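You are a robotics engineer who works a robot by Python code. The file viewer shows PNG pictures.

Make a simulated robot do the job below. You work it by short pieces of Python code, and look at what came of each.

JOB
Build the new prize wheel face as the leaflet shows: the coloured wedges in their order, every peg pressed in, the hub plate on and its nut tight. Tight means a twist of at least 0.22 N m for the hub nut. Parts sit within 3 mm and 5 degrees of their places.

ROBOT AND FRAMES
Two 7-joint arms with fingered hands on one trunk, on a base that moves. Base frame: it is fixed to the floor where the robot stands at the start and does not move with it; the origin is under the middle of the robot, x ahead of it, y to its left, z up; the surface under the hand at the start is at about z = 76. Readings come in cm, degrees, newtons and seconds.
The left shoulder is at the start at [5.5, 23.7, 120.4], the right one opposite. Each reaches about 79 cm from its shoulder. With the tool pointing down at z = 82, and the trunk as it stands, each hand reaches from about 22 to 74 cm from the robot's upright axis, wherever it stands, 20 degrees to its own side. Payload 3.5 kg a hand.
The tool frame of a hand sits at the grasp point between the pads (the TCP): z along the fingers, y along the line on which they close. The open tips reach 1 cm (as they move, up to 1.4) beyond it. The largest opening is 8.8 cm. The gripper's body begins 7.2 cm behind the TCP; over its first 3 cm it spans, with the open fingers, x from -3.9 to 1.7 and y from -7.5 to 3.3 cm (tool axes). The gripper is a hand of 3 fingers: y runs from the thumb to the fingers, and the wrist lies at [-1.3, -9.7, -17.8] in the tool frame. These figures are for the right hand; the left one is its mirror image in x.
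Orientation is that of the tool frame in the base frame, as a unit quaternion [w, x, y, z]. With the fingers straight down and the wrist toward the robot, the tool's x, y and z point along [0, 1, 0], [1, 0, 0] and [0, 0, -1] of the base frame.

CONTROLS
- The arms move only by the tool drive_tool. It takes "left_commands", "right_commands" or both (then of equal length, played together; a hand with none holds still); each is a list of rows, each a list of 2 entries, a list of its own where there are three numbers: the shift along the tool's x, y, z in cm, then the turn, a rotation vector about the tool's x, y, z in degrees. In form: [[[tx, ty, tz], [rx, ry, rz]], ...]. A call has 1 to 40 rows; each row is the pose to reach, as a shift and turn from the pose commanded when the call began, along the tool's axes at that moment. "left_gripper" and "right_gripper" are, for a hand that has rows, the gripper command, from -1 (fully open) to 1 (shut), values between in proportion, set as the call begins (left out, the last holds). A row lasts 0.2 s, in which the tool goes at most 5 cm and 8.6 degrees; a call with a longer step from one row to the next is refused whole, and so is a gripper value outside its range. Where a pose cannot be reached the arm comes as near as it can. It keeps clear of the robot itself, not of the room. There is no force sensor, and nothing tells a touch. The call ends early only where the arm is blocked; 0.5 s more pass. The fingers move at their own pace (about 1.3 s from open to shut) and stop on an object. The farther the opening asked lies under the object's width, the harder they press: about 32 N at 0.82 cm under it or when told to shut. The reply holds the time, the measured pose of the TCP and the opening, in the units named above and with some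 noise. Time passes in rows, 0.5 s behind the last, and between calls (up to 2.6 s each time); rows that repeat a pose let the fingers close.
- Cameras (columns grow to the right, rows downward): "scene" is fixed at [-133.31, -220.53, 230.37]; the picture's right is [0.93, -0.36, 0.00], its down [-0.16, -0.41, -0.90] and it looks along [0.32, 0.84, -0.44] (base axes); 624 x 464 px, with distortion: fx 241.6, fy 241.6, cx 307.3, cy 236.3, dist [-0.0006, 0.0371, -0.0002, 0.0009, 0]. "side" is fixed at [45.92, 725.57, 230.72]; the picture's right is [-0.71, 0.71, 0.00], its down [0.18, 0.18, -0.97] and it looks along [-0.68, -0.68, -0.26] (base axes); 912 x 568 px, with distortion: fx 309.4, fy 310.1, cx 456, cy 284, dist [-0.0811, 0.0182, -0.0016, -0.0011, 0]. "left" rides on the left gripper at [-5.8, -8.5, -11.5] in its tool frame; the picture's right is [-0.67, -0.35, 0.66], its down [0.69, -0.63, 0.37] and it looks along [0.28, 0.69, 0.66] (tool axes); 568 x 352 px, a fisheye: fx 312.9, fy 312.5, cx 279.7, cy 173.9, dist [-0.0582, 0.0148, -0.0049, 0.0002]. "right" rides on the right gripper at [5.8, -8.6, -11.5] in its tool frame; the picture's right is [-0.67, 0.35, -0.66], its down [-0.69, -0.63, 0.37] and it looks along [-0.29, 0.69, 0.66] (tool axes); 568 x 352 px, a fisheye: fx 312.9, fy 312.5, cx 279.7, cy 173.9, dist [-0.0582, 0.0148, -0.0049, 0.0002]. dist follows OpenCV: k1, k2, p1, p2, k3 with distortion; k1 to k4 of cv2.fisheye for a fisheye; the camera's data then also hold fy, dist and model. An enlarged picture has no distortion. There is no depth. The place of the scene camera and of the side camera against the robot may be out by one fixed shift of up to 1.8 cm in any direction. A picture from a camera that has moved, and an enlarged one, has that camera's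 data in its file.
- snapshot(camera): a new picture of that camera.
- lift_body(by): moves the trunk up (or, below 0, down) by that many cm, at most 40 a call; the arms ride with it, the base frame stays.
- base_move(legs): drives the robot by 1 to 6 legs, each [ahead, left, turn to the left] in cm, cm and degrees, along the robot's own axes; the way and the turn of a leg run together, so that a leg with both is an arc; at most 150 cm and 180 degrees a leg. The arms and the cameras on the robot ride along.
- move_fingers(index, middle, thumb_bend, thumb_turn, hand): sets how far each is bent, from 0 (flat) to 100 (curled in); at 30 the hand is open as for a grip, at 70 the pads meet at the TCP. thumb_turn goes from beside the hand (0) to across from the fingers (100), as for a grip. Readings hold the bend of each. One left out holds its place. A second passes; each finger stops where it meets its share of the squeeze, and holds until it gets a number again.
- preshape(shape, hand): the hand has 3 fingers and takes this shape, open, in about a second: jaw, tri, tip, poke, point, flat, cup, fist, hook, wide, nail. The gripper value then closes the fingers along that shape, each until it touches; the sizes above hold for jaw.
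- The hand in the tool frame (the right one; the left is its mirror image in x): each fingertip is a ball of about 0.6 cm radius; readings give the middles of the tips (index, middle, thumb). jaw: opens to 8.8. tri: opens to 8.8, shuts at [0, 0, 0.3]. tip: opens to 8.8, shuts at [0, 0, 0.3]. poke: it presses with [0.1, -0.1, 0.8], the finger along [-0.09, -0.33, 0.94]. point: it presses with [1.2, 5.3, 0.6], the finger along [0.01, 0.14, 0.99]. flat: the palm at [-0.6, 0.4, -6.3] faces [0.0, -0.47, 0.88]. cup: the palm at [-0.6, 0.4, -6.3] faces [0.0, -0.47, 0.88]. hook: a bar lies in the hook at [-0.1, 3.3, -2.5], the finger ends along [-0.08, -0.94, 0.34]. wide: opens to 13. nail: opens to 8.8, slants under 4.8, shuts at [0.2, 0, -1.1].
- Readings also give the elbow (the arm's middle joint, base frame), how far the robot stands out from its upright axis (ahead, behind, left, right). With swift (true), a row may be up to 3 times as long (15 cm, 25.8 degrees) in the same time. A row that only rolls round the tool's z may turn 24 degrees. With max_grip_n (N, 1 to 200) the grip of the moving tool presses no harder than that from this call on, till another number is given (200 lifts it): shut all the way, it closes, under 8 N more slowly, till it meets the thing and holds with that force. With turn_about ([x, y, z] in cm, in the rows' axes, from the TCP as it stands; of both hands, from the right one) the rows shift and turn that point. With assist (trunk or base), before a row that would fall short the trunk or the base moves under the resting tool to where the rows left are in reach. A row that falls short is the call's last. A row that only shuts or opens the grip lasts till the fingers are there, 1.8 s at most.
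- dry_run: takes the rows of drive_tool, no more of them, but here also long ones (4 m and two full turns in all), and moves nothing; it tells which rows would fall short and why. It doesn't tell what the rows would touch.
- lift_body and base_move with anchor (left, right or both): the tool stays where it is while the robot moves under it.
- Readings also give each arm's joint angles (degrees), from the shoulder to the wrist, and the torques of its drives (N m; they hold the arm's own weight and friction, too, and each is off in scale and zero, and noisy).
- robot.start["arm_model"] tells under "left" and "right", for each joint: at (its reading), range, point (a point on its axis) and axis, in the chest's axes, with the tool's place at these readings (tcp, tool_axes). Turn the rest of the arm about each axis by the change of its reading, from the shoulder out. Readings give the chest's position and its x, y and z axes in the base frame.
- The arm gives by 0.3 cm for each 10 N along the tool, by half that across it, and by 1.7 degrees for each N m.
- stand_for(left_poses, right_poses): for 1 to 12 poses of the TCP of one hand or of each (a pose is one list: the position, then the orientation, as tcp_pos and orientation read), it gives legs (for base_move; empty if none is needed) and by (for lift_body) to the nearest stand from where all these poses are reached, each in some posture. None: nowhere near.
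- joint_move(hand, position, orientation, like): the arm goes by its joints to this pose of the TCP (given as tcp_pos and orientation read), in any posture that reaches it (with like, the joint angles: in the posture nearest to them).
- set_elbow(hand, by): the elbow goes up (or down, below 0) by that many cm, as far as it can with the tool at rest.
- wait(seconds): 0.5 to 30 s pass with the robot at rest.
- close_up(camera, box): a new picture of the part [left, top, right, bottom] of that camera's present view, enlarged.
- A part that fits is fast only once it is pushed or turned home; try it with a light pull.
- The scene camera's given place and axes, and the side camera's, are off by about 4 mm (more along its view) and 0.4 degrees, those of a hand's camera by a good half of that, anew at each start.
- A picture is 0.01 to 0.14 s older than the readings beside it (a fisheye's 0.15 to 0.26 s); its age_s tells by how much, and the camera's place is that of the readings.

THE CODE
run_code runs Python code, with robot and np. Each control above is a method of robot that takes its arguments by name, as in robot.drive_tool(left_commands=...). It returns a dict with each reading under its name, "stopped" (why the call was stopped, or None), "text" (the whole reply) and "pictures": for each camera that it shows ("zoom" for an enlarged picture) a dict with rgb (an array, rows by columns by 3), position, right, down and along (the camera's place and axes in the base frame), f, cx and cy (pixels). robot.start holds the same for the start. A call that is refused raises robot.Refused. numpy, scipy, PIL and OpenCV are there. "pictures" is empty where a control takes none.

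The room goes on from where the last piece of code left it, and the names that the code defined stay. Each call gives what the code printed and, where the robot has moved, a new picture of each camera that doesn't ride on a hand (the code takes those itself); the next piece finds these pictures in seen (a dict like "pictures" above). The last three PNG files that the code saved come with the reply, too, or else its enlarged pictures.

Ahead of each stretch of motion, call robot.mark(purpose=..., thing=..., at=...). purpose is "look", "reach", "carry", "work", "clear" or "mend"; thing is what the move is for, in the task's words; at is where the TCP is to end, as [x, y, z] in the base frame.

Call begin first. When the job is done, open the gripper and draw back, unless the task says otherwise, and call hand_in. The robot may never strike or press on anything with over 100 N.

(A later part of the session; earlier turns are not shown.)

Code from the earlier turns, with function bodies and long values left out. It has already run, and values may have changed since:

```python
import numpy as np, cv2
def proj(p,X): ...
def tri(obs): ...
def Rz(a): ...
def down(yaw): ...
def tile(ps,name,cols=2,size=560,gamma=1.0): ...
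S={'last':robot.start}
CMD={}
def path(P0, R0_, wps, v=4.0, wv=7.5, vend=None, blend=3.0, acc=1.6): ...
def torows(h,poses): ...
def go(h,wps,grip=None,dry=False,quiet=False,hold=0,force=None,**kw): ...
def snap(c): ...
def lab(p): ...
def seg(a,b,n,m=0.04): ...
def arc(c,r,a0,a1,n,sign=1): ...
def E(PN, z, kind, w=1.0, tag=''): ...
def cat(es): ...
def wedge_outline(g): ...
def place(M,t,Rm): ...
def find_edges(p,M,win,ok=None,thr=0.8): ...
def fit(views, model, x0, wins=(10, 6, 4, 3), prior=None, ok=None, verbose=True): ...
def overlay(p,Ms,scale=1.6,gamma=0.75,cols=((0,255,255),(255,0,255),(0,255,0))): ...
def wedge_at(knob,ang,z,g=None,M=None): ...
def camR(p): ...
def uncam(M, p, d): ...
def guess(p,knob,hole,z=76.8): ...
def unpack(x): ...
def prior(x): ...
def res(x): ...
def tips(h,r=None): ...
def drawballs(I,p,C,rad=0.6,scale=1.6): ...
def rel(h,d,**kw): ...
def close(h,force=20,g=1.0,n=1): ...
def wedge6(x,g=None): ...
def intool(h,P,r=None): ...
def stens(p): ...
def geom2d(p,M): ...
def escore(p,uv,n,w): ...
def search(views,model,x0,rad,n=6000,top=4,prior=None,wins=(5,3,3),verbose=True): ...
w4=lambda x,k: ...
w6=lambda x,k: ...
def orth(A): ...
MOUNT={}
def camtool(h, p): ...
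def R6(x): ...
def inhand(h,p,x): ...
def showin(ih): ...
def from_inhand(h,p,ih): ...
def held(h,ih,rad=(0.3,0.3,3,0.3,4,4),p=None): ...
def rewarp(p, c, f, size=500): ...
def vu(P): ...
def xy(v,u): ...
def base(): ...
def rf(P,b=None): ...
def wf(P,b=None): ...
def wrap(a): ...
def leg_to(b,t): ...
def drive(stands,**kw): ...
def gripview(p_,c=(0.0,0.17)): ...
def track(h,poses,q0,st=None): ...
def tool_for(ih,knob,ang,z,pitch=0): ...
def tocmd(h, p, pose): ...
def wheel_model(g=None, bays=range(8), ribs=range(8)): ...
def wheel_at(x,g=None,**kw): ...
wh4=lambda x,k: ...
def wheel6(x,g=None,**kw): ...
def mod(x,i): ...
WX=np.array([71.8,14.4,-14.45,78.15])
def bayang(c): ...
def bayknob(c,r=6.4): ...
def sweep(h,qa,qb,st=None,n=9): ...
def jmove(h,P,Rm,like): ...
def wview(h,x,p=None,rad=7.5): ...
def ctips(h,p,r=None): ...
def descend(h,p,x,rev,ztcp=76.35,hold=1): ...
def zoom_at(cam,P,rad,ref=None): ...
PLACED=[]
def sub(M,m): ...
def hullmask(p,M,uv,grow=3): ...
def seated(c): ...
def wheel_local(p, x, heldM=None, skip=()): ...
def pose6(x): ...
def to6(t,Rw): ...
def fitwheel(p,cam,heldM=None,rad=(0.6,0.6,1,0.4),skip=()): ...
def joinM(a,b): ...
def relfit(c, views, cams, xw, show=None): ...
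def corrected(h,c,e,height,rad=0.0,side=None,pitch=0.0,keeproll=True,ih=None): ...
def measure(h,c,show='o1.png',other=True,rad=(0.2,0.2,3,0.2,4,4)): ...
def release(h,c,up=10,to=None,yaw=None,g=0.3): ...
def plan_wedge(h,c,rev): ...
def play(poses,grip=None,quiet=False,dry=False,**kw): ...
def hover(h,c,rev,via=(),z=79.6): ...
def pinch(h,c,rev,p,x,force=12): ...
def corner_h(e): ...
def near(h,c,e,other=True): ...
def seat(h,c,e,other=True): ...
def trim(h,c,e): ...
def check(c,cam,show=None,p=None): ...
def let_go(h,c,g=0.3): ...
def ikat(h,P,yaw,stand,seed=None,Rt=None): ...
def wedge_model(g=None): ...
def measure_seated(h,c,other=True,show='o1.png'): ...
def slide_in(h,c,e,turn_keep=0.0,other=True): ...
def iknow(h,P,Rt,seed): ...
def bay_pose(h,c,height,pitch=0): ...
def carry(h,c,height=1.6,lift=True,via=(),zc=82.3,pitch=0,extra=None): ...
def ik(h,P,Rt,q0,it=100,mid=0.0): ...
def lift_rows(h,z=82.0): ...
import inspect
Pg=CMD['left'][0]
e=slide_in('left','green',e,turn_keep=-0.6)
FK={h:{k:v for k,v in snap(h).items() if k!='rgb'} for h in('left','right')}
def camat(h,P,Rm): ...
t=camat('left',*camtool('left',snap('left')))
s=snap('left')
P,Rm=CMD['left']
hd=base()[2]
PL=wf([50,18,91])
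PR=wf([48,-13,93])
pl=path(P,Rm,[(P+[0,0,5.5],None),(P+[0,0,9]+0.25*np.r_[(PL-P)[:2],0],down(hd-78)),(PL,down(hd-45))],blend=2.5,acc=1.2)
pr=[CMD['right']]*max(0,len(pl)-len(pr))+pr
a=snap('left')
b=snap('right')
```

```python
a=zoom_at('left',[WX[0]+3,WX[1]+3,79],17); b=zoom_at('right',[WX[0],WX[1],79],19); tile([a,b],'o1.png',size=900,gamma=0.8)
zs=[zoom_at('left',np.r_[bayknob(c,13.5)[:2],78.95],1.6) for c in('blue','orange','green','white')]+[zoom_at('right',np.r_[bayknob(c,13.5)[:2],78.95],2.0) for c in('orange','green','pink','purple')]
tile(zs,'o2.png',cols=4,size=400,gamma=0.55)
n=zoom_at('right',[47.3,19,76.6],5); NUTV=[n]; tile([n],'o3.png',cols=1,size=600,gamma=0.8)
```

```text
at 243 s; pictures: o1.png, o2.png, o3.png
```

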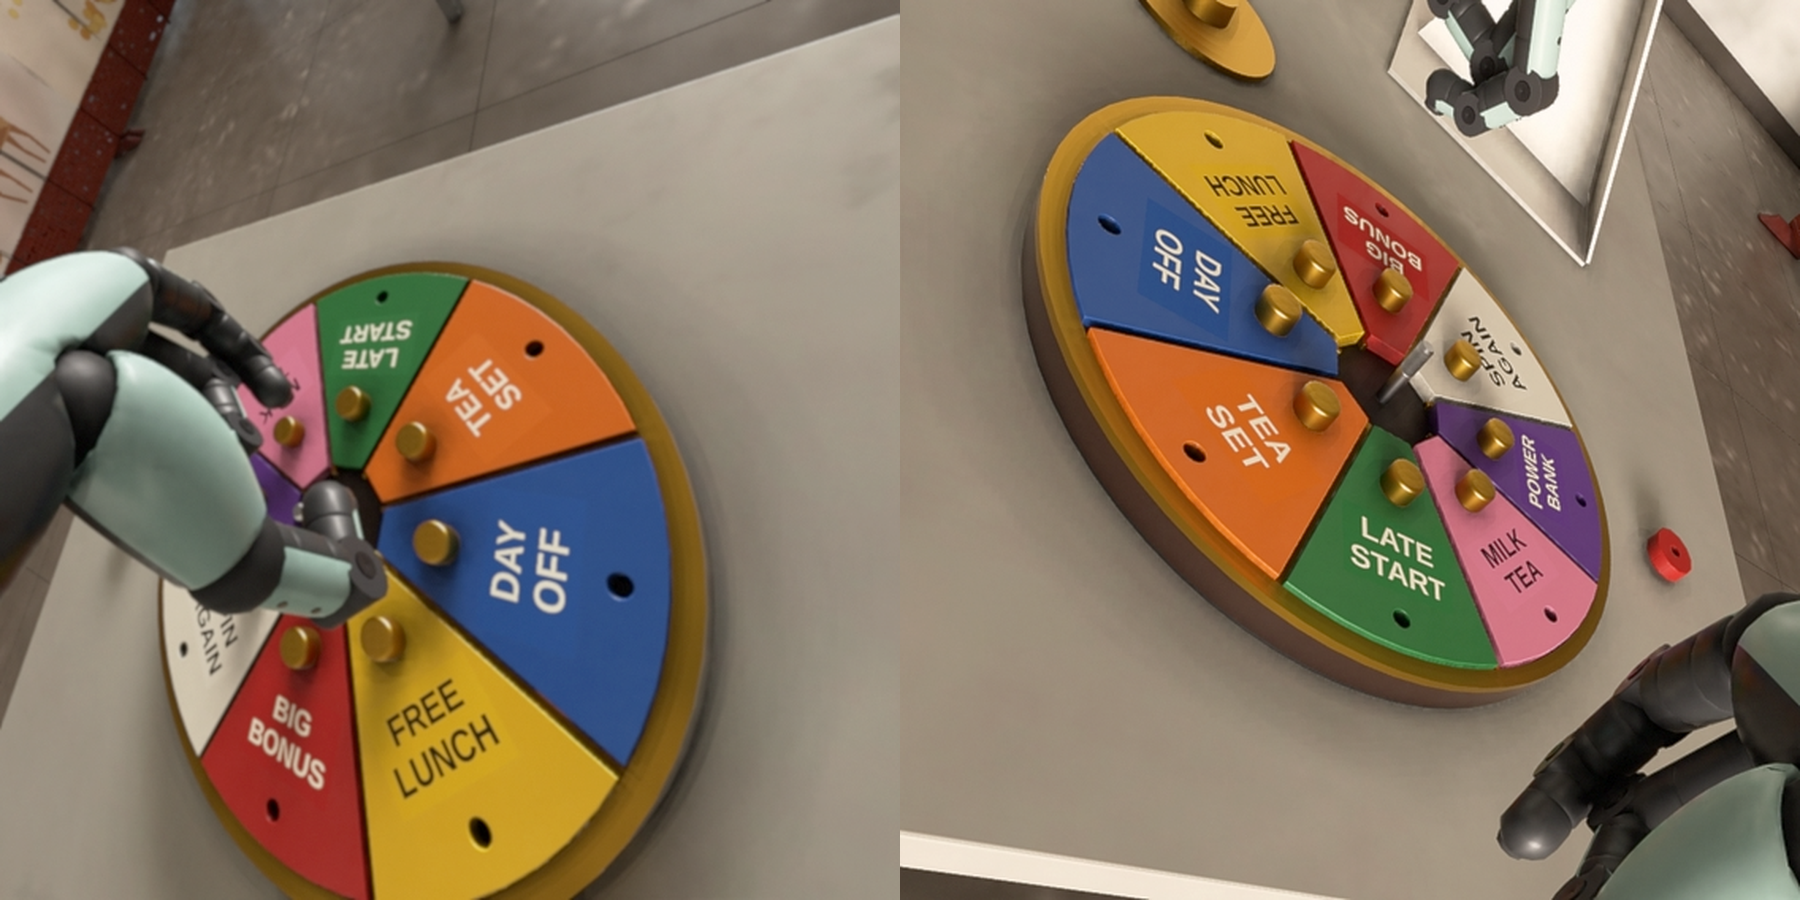

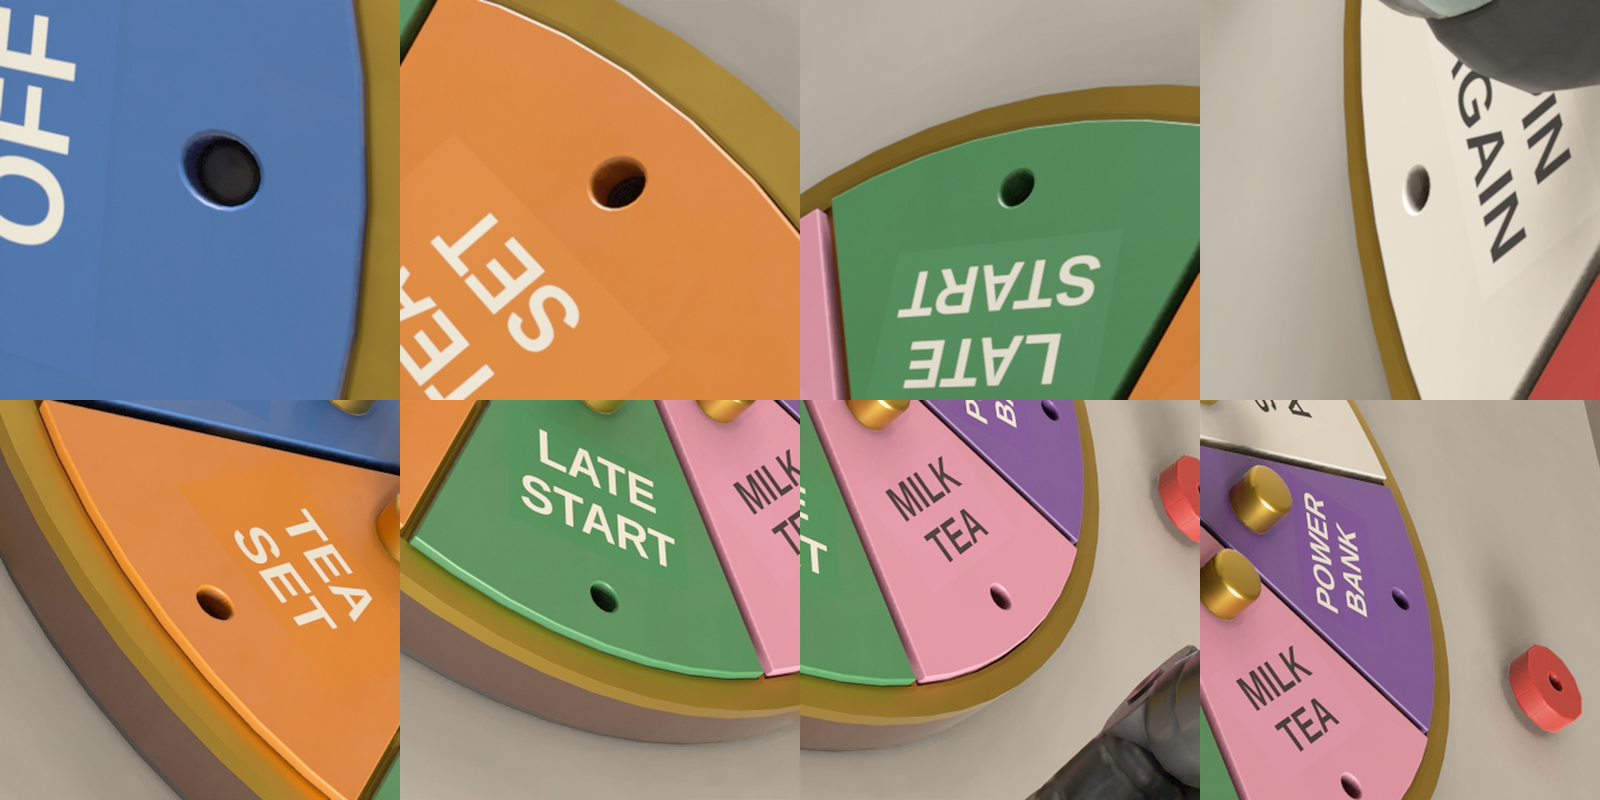

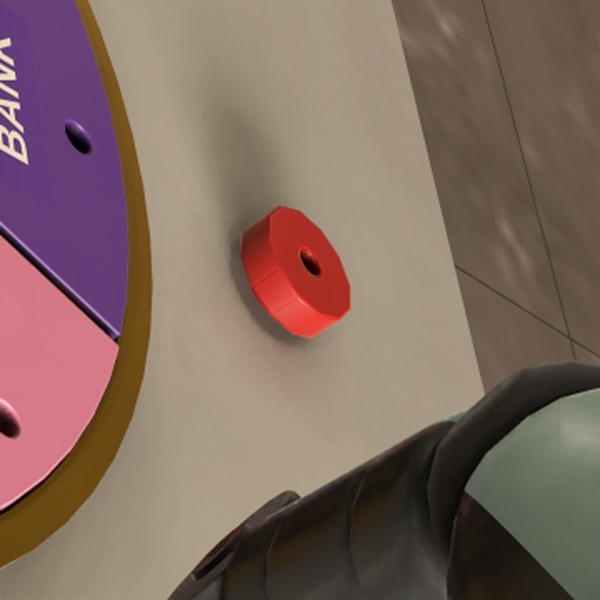

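```python
print(vu(base()))
robot.mark(purpose='reach',thing='pegs',at=[float(a) for a in np.r_[xy(74.8,-50),91]])
drive([(124.8,-29.5,166.0)])
robot.preshape(shape='jaw',hand='left') if False else None
a=zoom_at('left',[58.5,-56,79],10); b=zoom_at('right',[58.5,-56,79],10); tile([a,b],'o1.png',size=900,gamma=0.8)
tile([snap('left'),snap('right')],'o2.png',size=700)
```

```text
[124.82  51.09]
legs [[0.16, 80.59, -0.2]]
at v,u [125.25 -29.25] heading 166.8 stopped None t 247.7
at 248 s; pictures: scene, side, o1.png, o2.png
```

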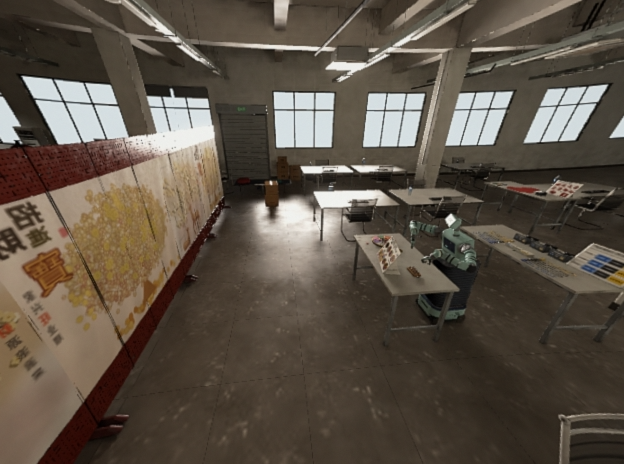

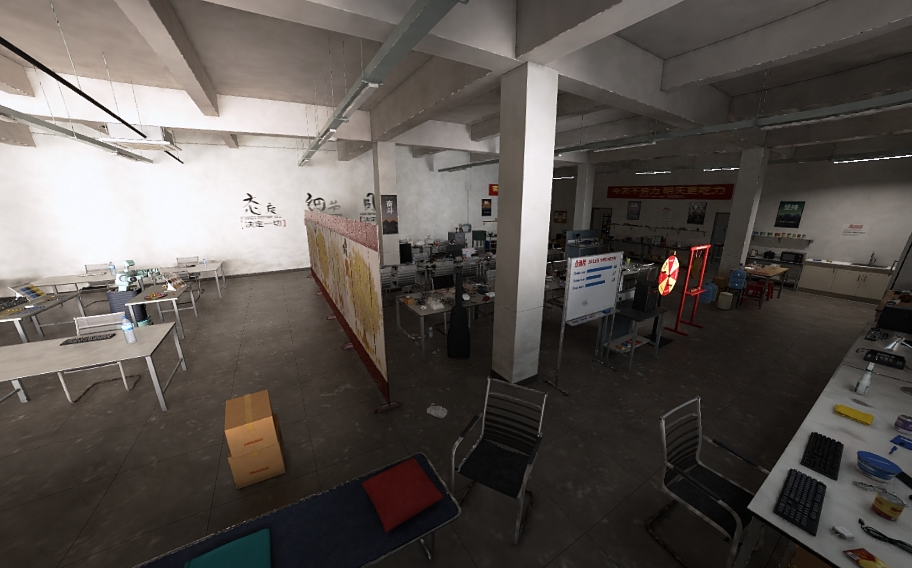

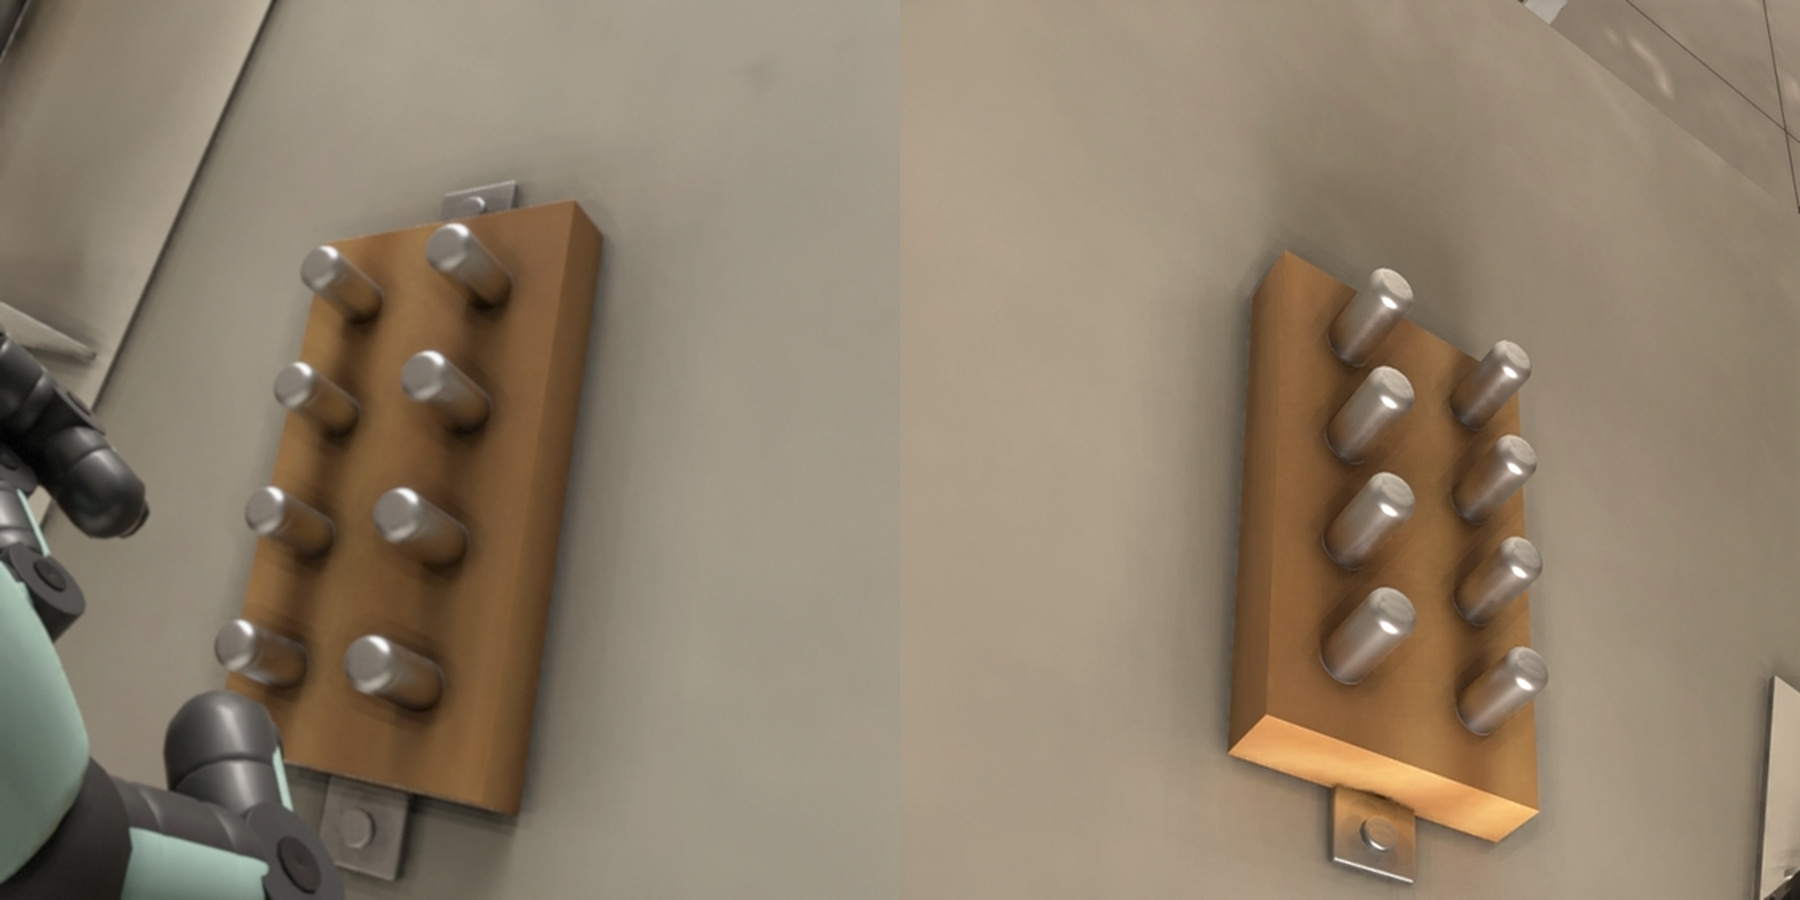

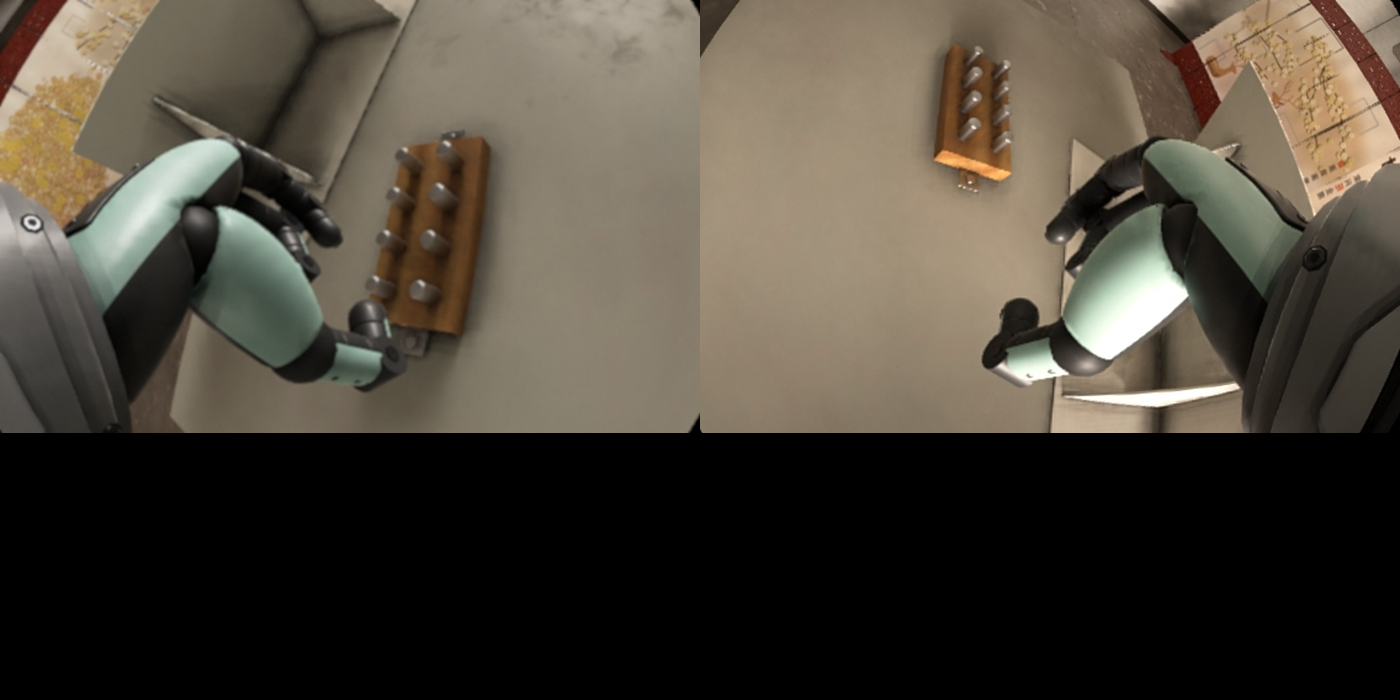

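```python
PV=[a,b]; print(a['rgb'].shape,b['rgb'].shape)
sa=a['rgb'].shape[1]/900; sb=b['rgb'].shape[1]/900
L=[(449,246),(424,375),(398,514),(370,663),(322,268),(295,385),(266,510),(236,645),(576,201),(482,811),(603,236)]
Rr=[(1394,606),(1393,491),(1393,384),(1392,285),(1527,665),(1522,554),(1516,451),(1512,356),(1267,715),(1286,250),(1228,752)]
for l,r_ in zip(L,Rr):
    X,res=tri([(a,np.array(l)*sa),(b,(np.array(r_)-[900,0])*sb)]); print(X,vu(X),res,rf(X))
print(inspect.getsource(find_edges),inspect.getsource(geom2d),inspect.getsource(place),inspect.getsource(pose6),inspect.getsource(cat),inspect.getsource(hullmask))
```

```text
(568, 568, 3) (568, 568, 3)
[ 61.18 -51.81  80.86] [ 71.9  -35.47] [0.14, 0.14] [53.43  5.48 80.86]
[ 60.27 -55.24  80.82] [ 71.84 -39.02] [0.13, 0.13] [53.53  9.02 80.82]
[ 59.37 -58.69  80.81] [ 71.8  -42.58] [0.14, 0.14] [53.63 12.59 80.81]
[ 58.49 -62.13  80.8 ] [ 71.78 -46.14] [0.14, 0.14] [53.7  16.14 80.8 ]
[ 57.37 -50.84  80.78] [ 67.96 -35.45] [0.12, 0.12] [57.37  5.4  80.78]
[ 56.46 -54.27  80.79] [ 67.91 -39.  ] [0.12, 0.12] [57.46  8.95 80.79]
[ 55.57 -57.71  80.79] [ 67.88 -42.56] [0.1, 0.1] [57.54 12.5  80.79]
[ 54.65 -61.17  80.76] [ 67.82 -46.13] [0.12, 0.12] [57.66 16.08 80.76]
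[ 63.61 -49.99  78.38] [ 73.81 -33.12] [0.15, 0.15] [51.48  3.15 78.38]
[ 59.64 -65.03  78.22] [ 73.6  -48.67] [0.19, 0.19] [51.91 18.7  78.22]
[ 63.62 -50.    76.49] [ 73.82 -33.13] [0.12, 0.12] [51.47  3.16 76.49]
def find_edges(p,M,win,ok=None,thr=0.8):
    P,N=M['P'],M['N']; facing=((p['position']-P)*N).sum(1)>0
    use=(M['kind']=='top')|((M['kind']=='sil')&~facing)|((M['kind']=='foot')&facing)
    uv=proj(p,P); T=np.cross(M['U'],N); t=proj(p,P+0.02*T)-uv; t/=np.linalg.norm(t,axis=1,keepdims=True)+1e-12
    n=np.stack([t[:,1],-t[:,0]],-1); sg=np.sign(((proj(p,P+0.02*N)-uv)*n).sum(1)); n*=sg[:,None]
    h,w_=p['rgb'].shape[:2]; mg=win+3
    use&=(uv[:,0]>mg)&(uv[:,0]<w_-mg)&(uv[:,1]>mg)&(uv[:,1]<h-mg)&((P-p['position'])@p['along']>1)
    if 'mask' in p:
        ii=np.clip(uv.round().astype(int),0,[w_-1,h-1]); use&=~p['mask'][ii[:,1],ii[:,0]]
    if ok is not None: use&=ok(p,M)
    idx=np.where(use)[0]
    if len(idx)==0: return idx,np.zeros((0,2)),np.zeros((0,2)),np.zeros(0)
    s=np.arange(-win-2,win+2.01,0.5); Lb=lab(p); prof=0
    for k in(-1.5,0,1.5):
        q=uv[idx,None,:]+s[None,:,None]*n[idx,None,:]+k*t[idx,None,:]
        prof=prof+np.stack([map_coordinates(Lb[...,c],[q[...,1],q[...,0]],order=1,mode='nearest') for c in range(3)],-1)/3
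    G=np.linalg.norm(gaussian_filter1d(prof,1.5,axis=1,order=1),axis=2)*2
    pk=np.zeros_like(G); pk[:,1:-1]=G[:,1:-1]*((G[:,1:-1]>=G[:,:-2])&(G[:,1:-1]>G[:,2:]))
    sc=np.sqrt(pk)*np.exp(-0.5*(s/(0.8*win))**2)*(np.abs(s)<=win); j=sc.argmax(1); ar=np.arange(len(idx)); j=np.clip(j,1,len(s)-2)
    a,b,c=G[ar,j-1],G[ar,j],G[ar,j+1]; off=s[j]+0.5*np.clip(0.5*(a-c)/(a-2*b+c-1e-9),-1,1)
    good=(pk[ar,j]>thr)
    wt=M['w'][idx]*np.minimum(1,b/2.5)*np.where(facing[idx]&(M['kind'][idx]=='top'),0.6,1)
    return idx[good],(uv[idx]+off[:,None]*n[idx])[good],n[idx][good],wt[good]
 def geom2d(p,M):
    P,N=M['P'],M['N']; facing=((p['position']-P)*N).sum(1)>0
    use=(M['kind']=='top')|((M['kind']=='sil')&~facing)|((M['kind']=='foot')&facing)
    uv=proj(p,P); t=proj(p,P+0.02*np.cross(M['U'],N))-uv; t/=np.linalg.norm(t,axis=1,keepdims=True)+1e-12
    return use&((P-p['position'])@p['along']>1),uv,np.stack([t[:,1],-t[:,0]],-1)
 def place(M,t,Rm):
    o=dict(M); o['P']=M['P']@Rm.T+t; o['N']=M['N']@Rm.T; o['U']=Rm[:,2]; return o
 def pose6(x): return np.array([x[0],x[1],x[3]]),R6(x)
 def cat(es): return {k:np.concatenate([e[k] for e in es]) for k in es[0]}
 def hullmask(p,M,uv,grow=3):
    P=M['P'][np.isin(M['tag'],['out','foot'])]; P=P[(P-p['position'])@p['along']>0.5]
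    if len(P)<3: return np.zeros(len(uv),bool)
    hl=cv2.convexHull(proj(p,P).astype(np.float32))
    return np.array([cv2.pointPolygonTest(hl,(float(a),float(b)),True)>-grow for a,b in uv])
at 248 s; pictures: none, as the robot has not moved
```

```python
def revsil(p,t,Rm,r,z0,z1,f0=0.05,f1=0.2,ns=8,na=9,parts=('side','top','bot'),tag='',w=1.0):
    # outline of a rounded cylinder (axis = Rm's z, from z0 to z1) as this camera sees it
    c=Rm.T@(np.asarray(p['position'])-t); ph=np.arctan2(c[1],c[0]); rho=np.hypot(c[0],c[1]); Ps=[];Ns=[];tg=[]
    if 'side' in parts:
        d=np.arccos(min(0.999,r/rho))
        for s in(-1,1):
            n=np.array([np.cos(ph+s*d),np.sin(ph+s*d),0])
            for z in np.linspace(z0+f0+0.03,z1-f1-0.03,ns): Ps.append(r*n+[0,0,z]);Ns.append(n);tg.append(tag+'side')
    for nm,f,z,a0 in(('top',f1,z1-f1,np.pi),('bot',f0,z0+f0,0)):
        if nm not in parts: continue
        for a in np.radians(np.linspace(-72,72,na)):
            e=np.array([np.cos(ph+a0+a),np.sin(ph+a0+a),0]); C=(r-f)*e+[0,0,z]; A=e@(c-C);B=(c-C)[2]
            al=np.arctan2(B,A)-np.arccos(f/np.hypot(A,B)); n=np.cos(al)*e+[0,0,np.sin(al)]; Ps.append(C+f*n);Ns.append(n);tg.append(tag+nm)
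    P=np.array(Ps)@Rm.T+t; N=np.array(Ns)@Rm.T; U=P-p['position']; U/=np.linalg.norm(U,axis=1,keepdims=True)
    return dict(P=P,N=N,U=U,kind=np.array(['top']*len(P)),w=np.full(len(P),w),tag=np.array(tg))
def fullU(M):
    M=dict(M); M['U']=np.broadcast_to(M['U'],M['P'].shape).copy(); return M
BG=dict(du=3.56,dv=3.95,L=15.55,W=7.9,H=2.0,r=0.6,h=2.6,f=0.2)
LEFTOVER=[(i,j) for i in(0,1) for j in range(4)]     # i: 0 near the robot, j: 0 at the wheel's end
def pegxy(k,g=None): g=g or BG; return np.array([(0.5-k[0])*g['dv'],(1.5-k[1])*g['du'],0])
def block_model(p,x,g=None,pegs=None):
    g=g or BG; t=np.array([x[0],x[1],x[3]]); Rm=Rz(x[2]); W,L=g['W']/2,g['L']/2; c=[(W,-L),(W,L),(-W,L),(-W,-L)]
    M=cat([E(seg(c[i],c[(i+1)%4],20 if i%2==0 else 10),0,'top',1,'blk') for i in range(4)]+[E(seg(c[i],c[(i+1)%4],12 if i%2==0 else 6),-g['H'],'foot',0.5,'blkfoot') for i in range(4)]); M=fullU(place(M,t,Rm))
    return cat([M]+[revsil(p,t+Rm@pegxy(k,g),Rm,g['r'],0,g['h'],f1=g['f'],tag='%d%d'%k) for k in (LEFTOVER if pegs is None else pegs)])
c0=np.r_[xy(69.85,-40.8)]
PV=[zoom_at('left',[*c0,79],9),zoom_at('right',[*c0,79],9)]
keys=['du','dv','L','W','H','r','h']
def mod(x,i):
    g=dict(BG); g.update(zip(keys,x[8:])); return block_model(PV[i],x[4*i:4*i+4],g)
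xs=[search([PV[i]],lambda x,k:block_model(PV[i],x),[*c0,-14.7,78.2],[0.4,0.4,1,0.4]) for i in(0,1)]; print(xs)
x=fit(PV,mod,np.r_[xs[0],xs[1],[BG[k] for k in keys]],wins=(5,4,3,2.5),prior=lambda x:[((x[3]+x[7])/2-78.2)/0.01]); print(x[:8],dict(zip(keys,x[8:].round(3))))
tile([overlay(PV[i],mod(x,i)) for i in(0,1)],'o1.png',size=908)
```

```text
score 211 of 341; fit n [323] median |e| px 0.64 in 1px 0.66
score 236 of 341; fit n [323] median |e| px 0.37 in 1px 0.84
[array([ 58.  , -56.5 , -14.33,  78.4 ]), array([ 57.74, -56.42, -14.71,  78.36])]
fit n [319, 327] median |e| px 0.22 in 1px 0.91
[ 57.93 -56.42 -14.36  78.27  57.51 -56.66 -14.67  78.13] {'du': np.float64(3.588), 'dv': np.float64(3.97), 'L': np.float64(15.52), 'W': np.float64(7.962), 'H': np.float64(1.932), 'r': np.float64(0.646), 'h': np.float64(2.548)}
at 248 s; pictures: o1.png
```

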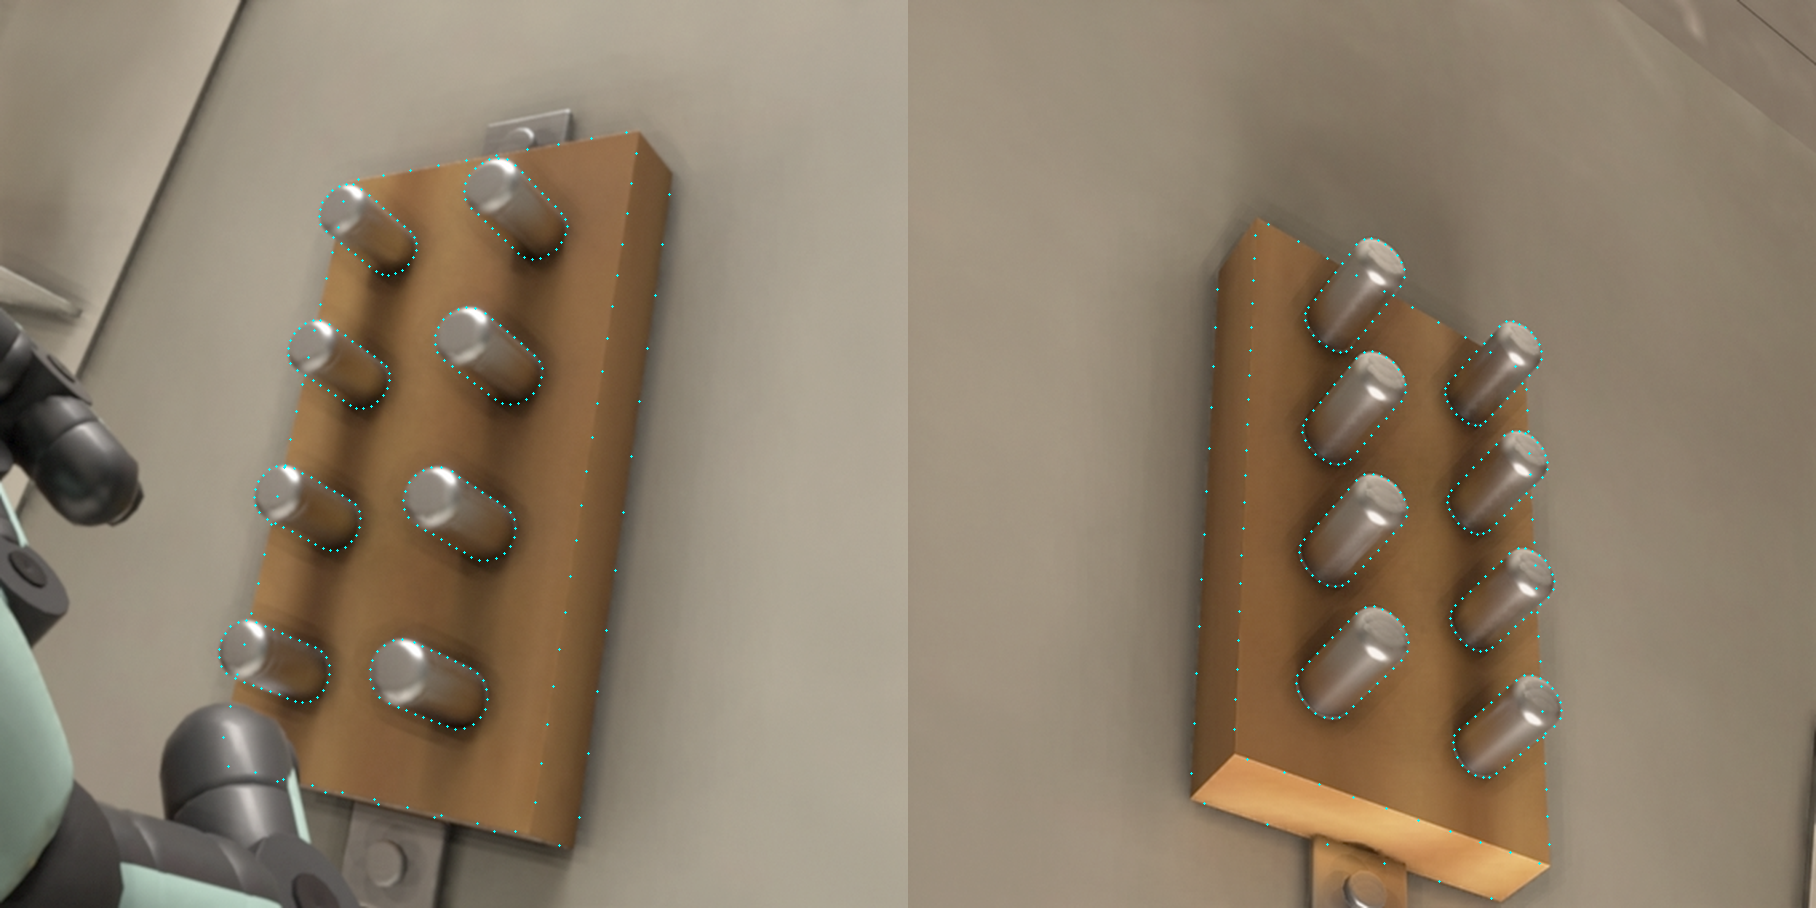

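```python
BG.update(du=3.6,dv=4.0,L=15.6,W=8.0,H=1.95,r=0.65,h=2.56)
BX={}
for i,h in enumerate(('left','right')):
    BX[h]=fit([PV[i]],lambda x,k:block_model(PV[i],x),x[4*i:4*i+4],wins=(3,2.5)); print(h,BX[h])
def pegat(h,k): b_=BX[h]; return np.array([b_[0],b_[1],b_[3]])+Rz(b_[2])@pegxy(k)
PO={'left':np.array([0.2,0.0,0]),'right':np.array([-0.2,0.0,0])}
def grasp_pose(h,k,yaw,up=1.9):
    Rm=down(yaw); return pegat(h,k)+[0,0,up]-Rm@PO[h],Rm
Pg,Rg=grasp_pose('left',(1,3),166-45); print(Pg,rf(Pg))
robot.mark(purpose='reach',thing='peg',at=[float(a) for a in Pg])
for h in('left','right'): S['last']=robot.preshape(shape='jaw',hand=h)
print(S['last']['left_fingertips'],S['last']['right_fingertips'])
pl=path(*CMD['left'],[(Pg+[0,0,6.5],Rg),(Pg+[0,0,3.6],Rg)],v=2.2,acc=1.0); pl+=[pl[-1]]*4
play({'left':pl,'right':[CMD['right']]},grip={'left':0.38,'right':0.38})
print(S['last']['left_fingertips'],S['last']['right_fingertips'])
a=zoom_at('left',Pg+[0,0,0],6.5); b=zoom_at('right',Pg+[0,0,2],7)
tile([drawballs(overlay(a,block_model(a,BX['left'])),a,ctips('left',a)),overlay(b,block_model(b,BX['right']))],'o1.png',size=908)
```

```text
fit n [318] median |e| px 0.23 in 1px 0.87
left [ 57.87 -56.37 -14.4   78.17]
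fit n [328] median |e| px 0.23 in 1px 0.94
right [ 57.39 -56.77 -14.63  77.99]
[ 54.76 -61.    80.07] [57.58 15.89 80.07]
[[-0.48, 4.83, 0.28], [0.93, 4.93, 0.4], [-0.1, -5.14, 0.06]] [[0.57, 4.62, 0.26], [-0.85, 4.63, 0.33], [0.06, -4.98, 0.07]]
left tcp [ 54.78 -60.77  83.72] yaw 121.0 tilt [0.11 0.03] | meas-cmd [0.02 0.23 0.05] [ 0.03 -0.11 -0.04] | w 2.74 elbow [74.2, -93.67, 98.82]
right tcp [ 70.53 -34.93  93.08] yaw -138.5 tilt [0.2  0.16] | meas-cmd [-0.01 -0.02  0.01] [0. 0. 0.] | w 2.9 elbow [96.36, -6.07, 108.18]
t 252.0 stopped None base [114.46, -58.65, 166.7]
[[-0.51, 1.99, 0.23], [0.9, 2.02, 0.27], [-0.06, -2.0, 0.28]] [[0.41, 2.03, 0.26], [-0.98, 2.0, 0.38], [0.02, -2.13, 0.26]]
at 252 s; pictures: scene, side, o1.png
```

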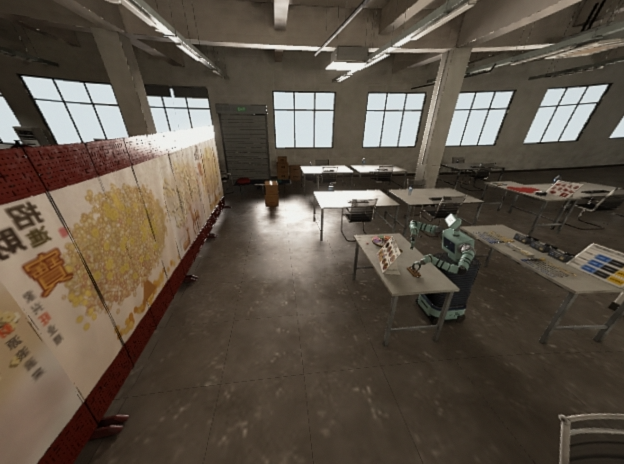

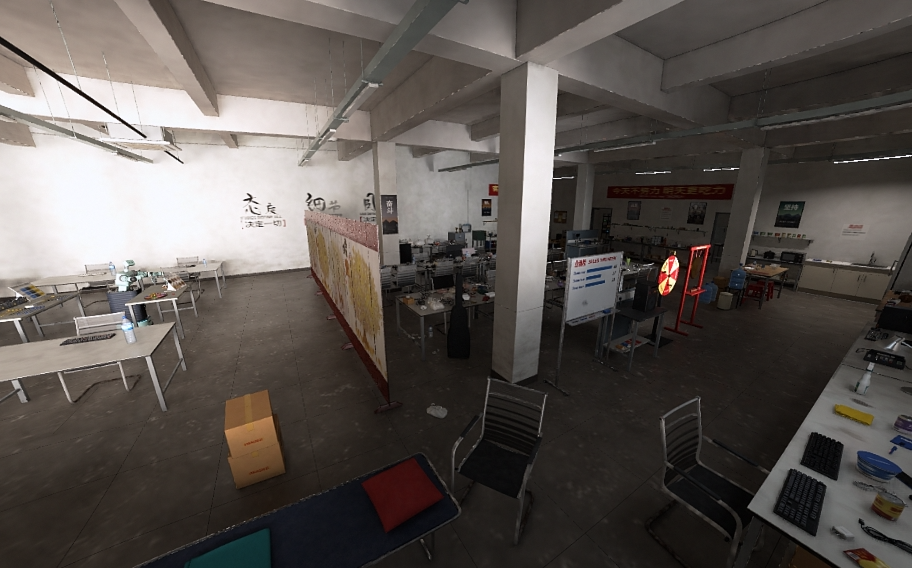

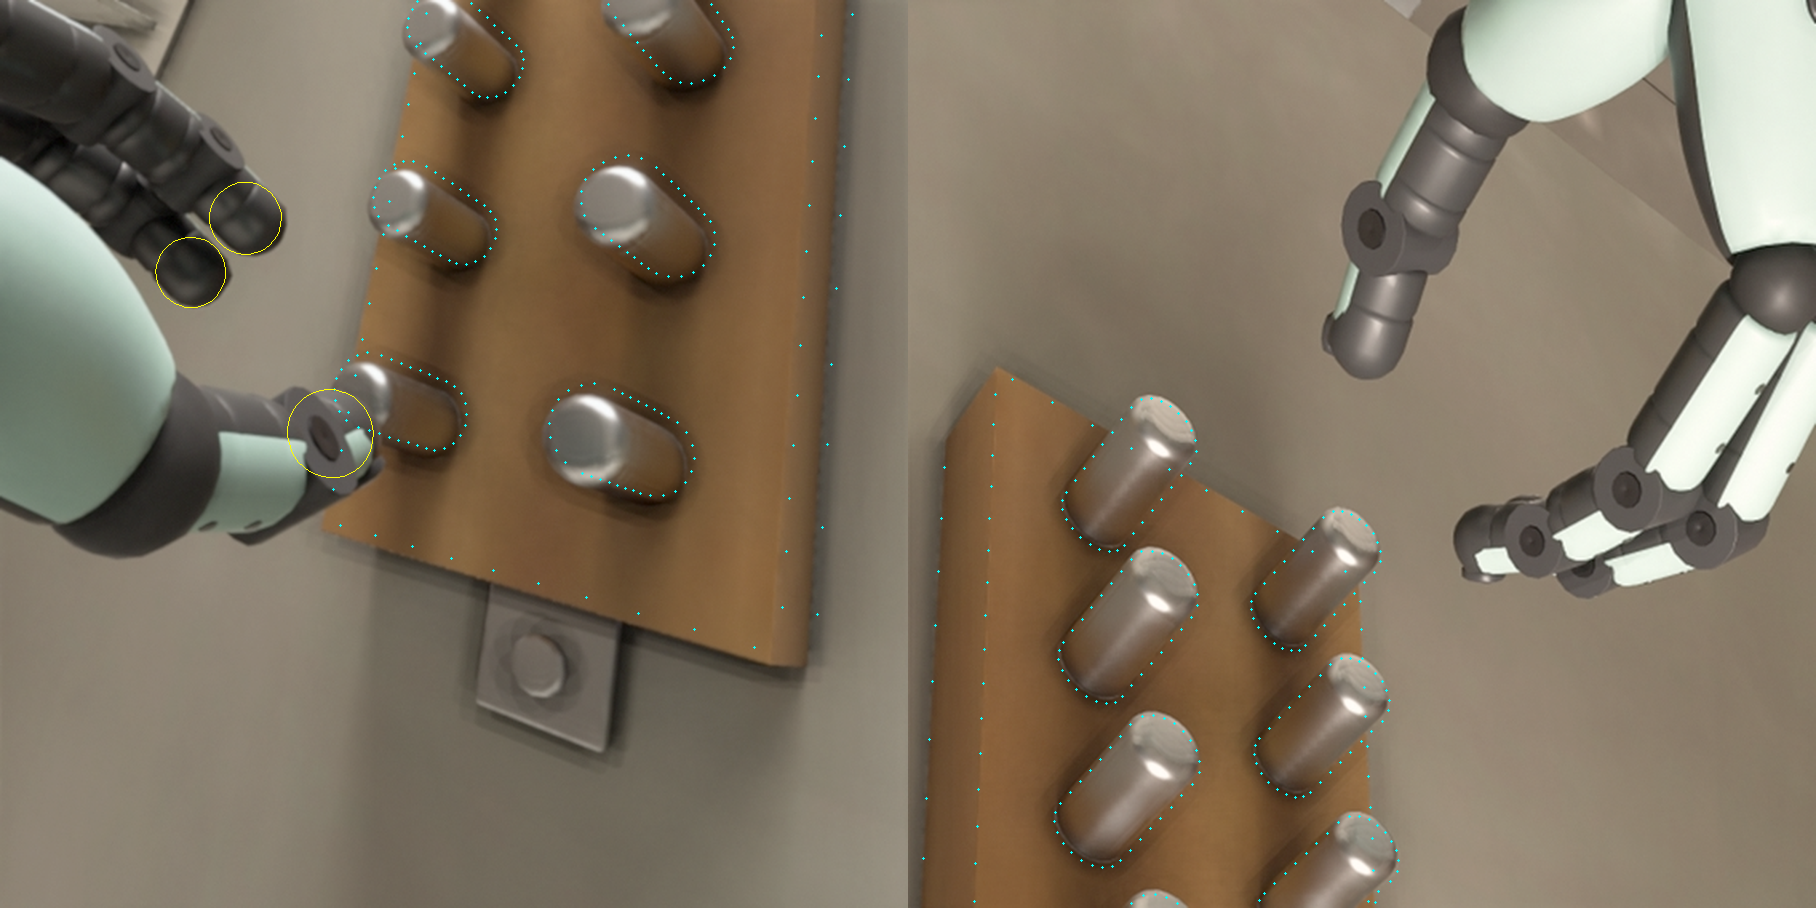

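```python
def blockfit(h,P=None,rad=8.5,srch=(0.5,0.5,1,0.4),pegs=None):
    p=zoom_at(h,[BX[h][0],BX[h][1],79] if P is None else P,rad)
    x=search([p],lambda x,k:block_model(p,x,pegs=pegs),BX[h],srch,verbose=False)
    x=fit([p],lambda x,k:block_model(p,x,pegs=pegs),x,wins=(3,2.5)); BX[h]=x; return p
p=blockfit('left',0.5*(Pg+[57.8,-56.4,79])); print(BX['left'])
Pg,Rg=grasp_pose('left',(1,3),121); Pc,Rc_=tocmd('left',p,(Pg,Rg)); print(Pc,CMD['left'][0],camtool('left',p)[0])
go('left',[(Pc+[0,0,2.2],Rc_),(Pc,Rc_)],v=1.2,acc=0.6,vend=0.4,blend=0.6,hold=3)
def pegtool(h,k,p):
    T,Rm=camtool(h,p); return Rm.T@(pegat(h,k)-T),Rm.T@np.array([0,0,1.])
p=blockfit('left',0.5*(Pg+[57.8,-56.4,79])); print(BX['left'],pegtool('left',(1,3),p),S['last']['left_fingertips'])
a=zoom_at('left',Pg+[0,0,-0.5],4); b=zoom_at('right',Pg+[0,0,0],5)
tile([drawballs(overlay(a,block_model(a,BX['left'])),a,ctips('left',a)),b],'o1.png',size=908)
```

```text
fit n [313] median |e| px 0.26 in 1px 0.87
[ 57.73 -56.51 -14.24  78.17]
[ 54.66 -61.41  80.05] [ 54.76 -61.    83.67] [ 54.74 -60.74  83.69]
left tcp [ 54.68 -61.41  80.11] yaw 121.0 tilt [0.11 0.03] | meas-cmd [0.02 0.   0.06] [ 0.   -0.24  0.03] | w 2.74 elbow [74.93, -93.95, 97.17]
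t 253.7 stopped None base [114.46, -58.65, 166.8]
fit n [325] median |e| px 0.23 in 1px 0.88
[ 57.78 -56.49 -14.36  78.11] (array([0.23, 0.15, 1.87]), array([-0., -0., -1.])) [[-0.51, 1.99, 0.23], [0.9, 2.02, 0.27], [-0.06, -2.0, 0.28]]
at 254 s; pictures: scene, side, o1.png
```

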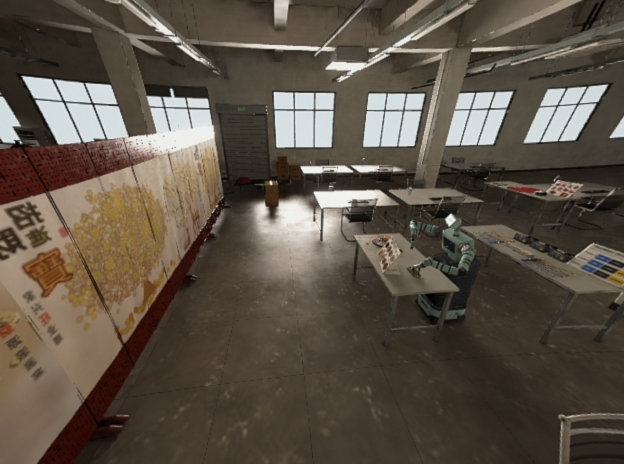

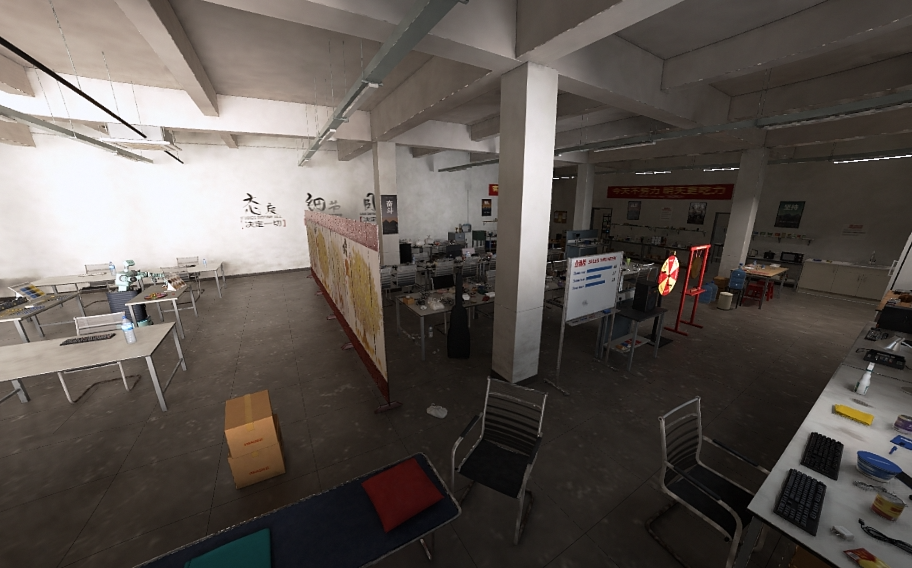

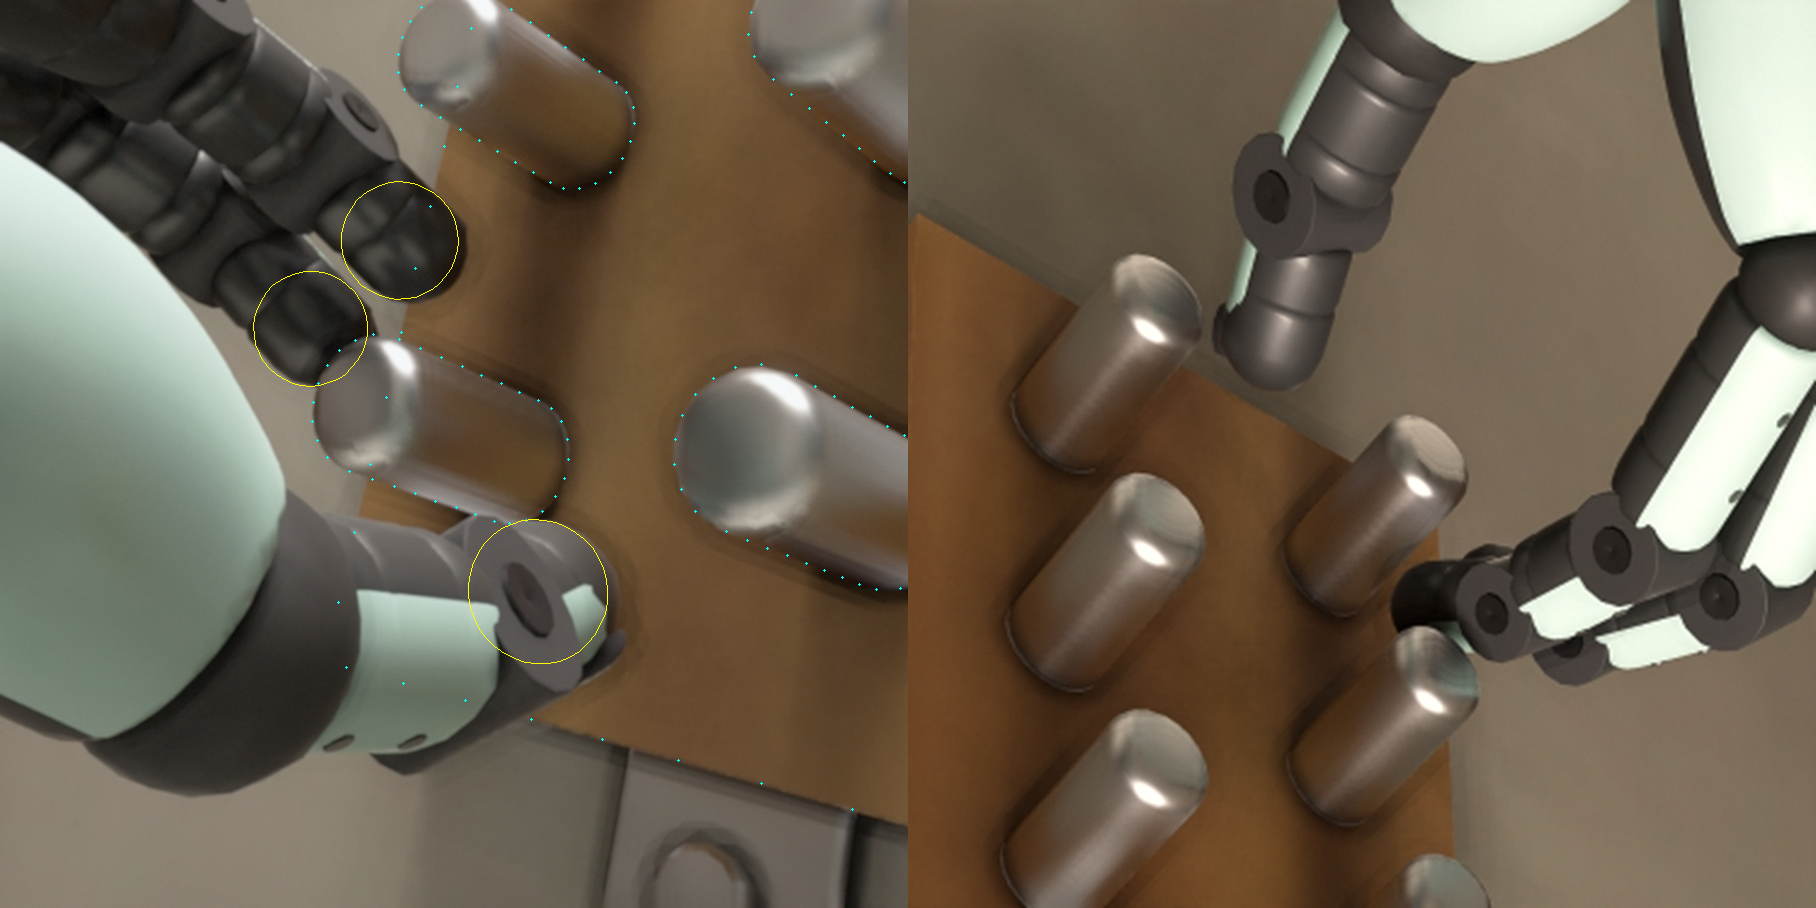

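```python
play({'left':[CMD['left']]*2},{'left':1},max_grip_n=24)
print(S['last']['left_fingertips'])
p=blockfit('left',0.5*(Pg+[57.8,-56.4,79])); print(BX['left'],pegtool('left',(1,3),p))
a=zoom_at('left',Pg+[0,0,-0.5],4); b=zoom_at('right',Pg+[0,0,0],5)
tile([drawballs(overlay(a,block_model(a,BX['left'])),a,ctips('left',a)),overlay(b,block_model(b,BX['right']))],'o1.png',size=908)
```

```text
left tcp [ 54.58 -61.41  80.04] yaw 121.0 tilt [0.11 0.03] | meas-cmd [-0.08  0.   -0.01] [ 0.   -0.24  0.03] | w 0.28 elbow [74.93, -93.95, 97.17]
t 255.6 stopped None base [114.46, -58.65, 166.7]
[[-0.2, -0.1, 0.05], [1.06, 1.11, 0.55], [0.12, -0.62, 0.19]]
fit n [305] median |e| px 0.24 in 1px 0.89
[ 57.67 -56.49 -14.44  78.04] (array([0.25, 0.14, 1.9 ]), array([-0., -0., -1.]))
at 256 s; pictures: scene, side, o1.png
```

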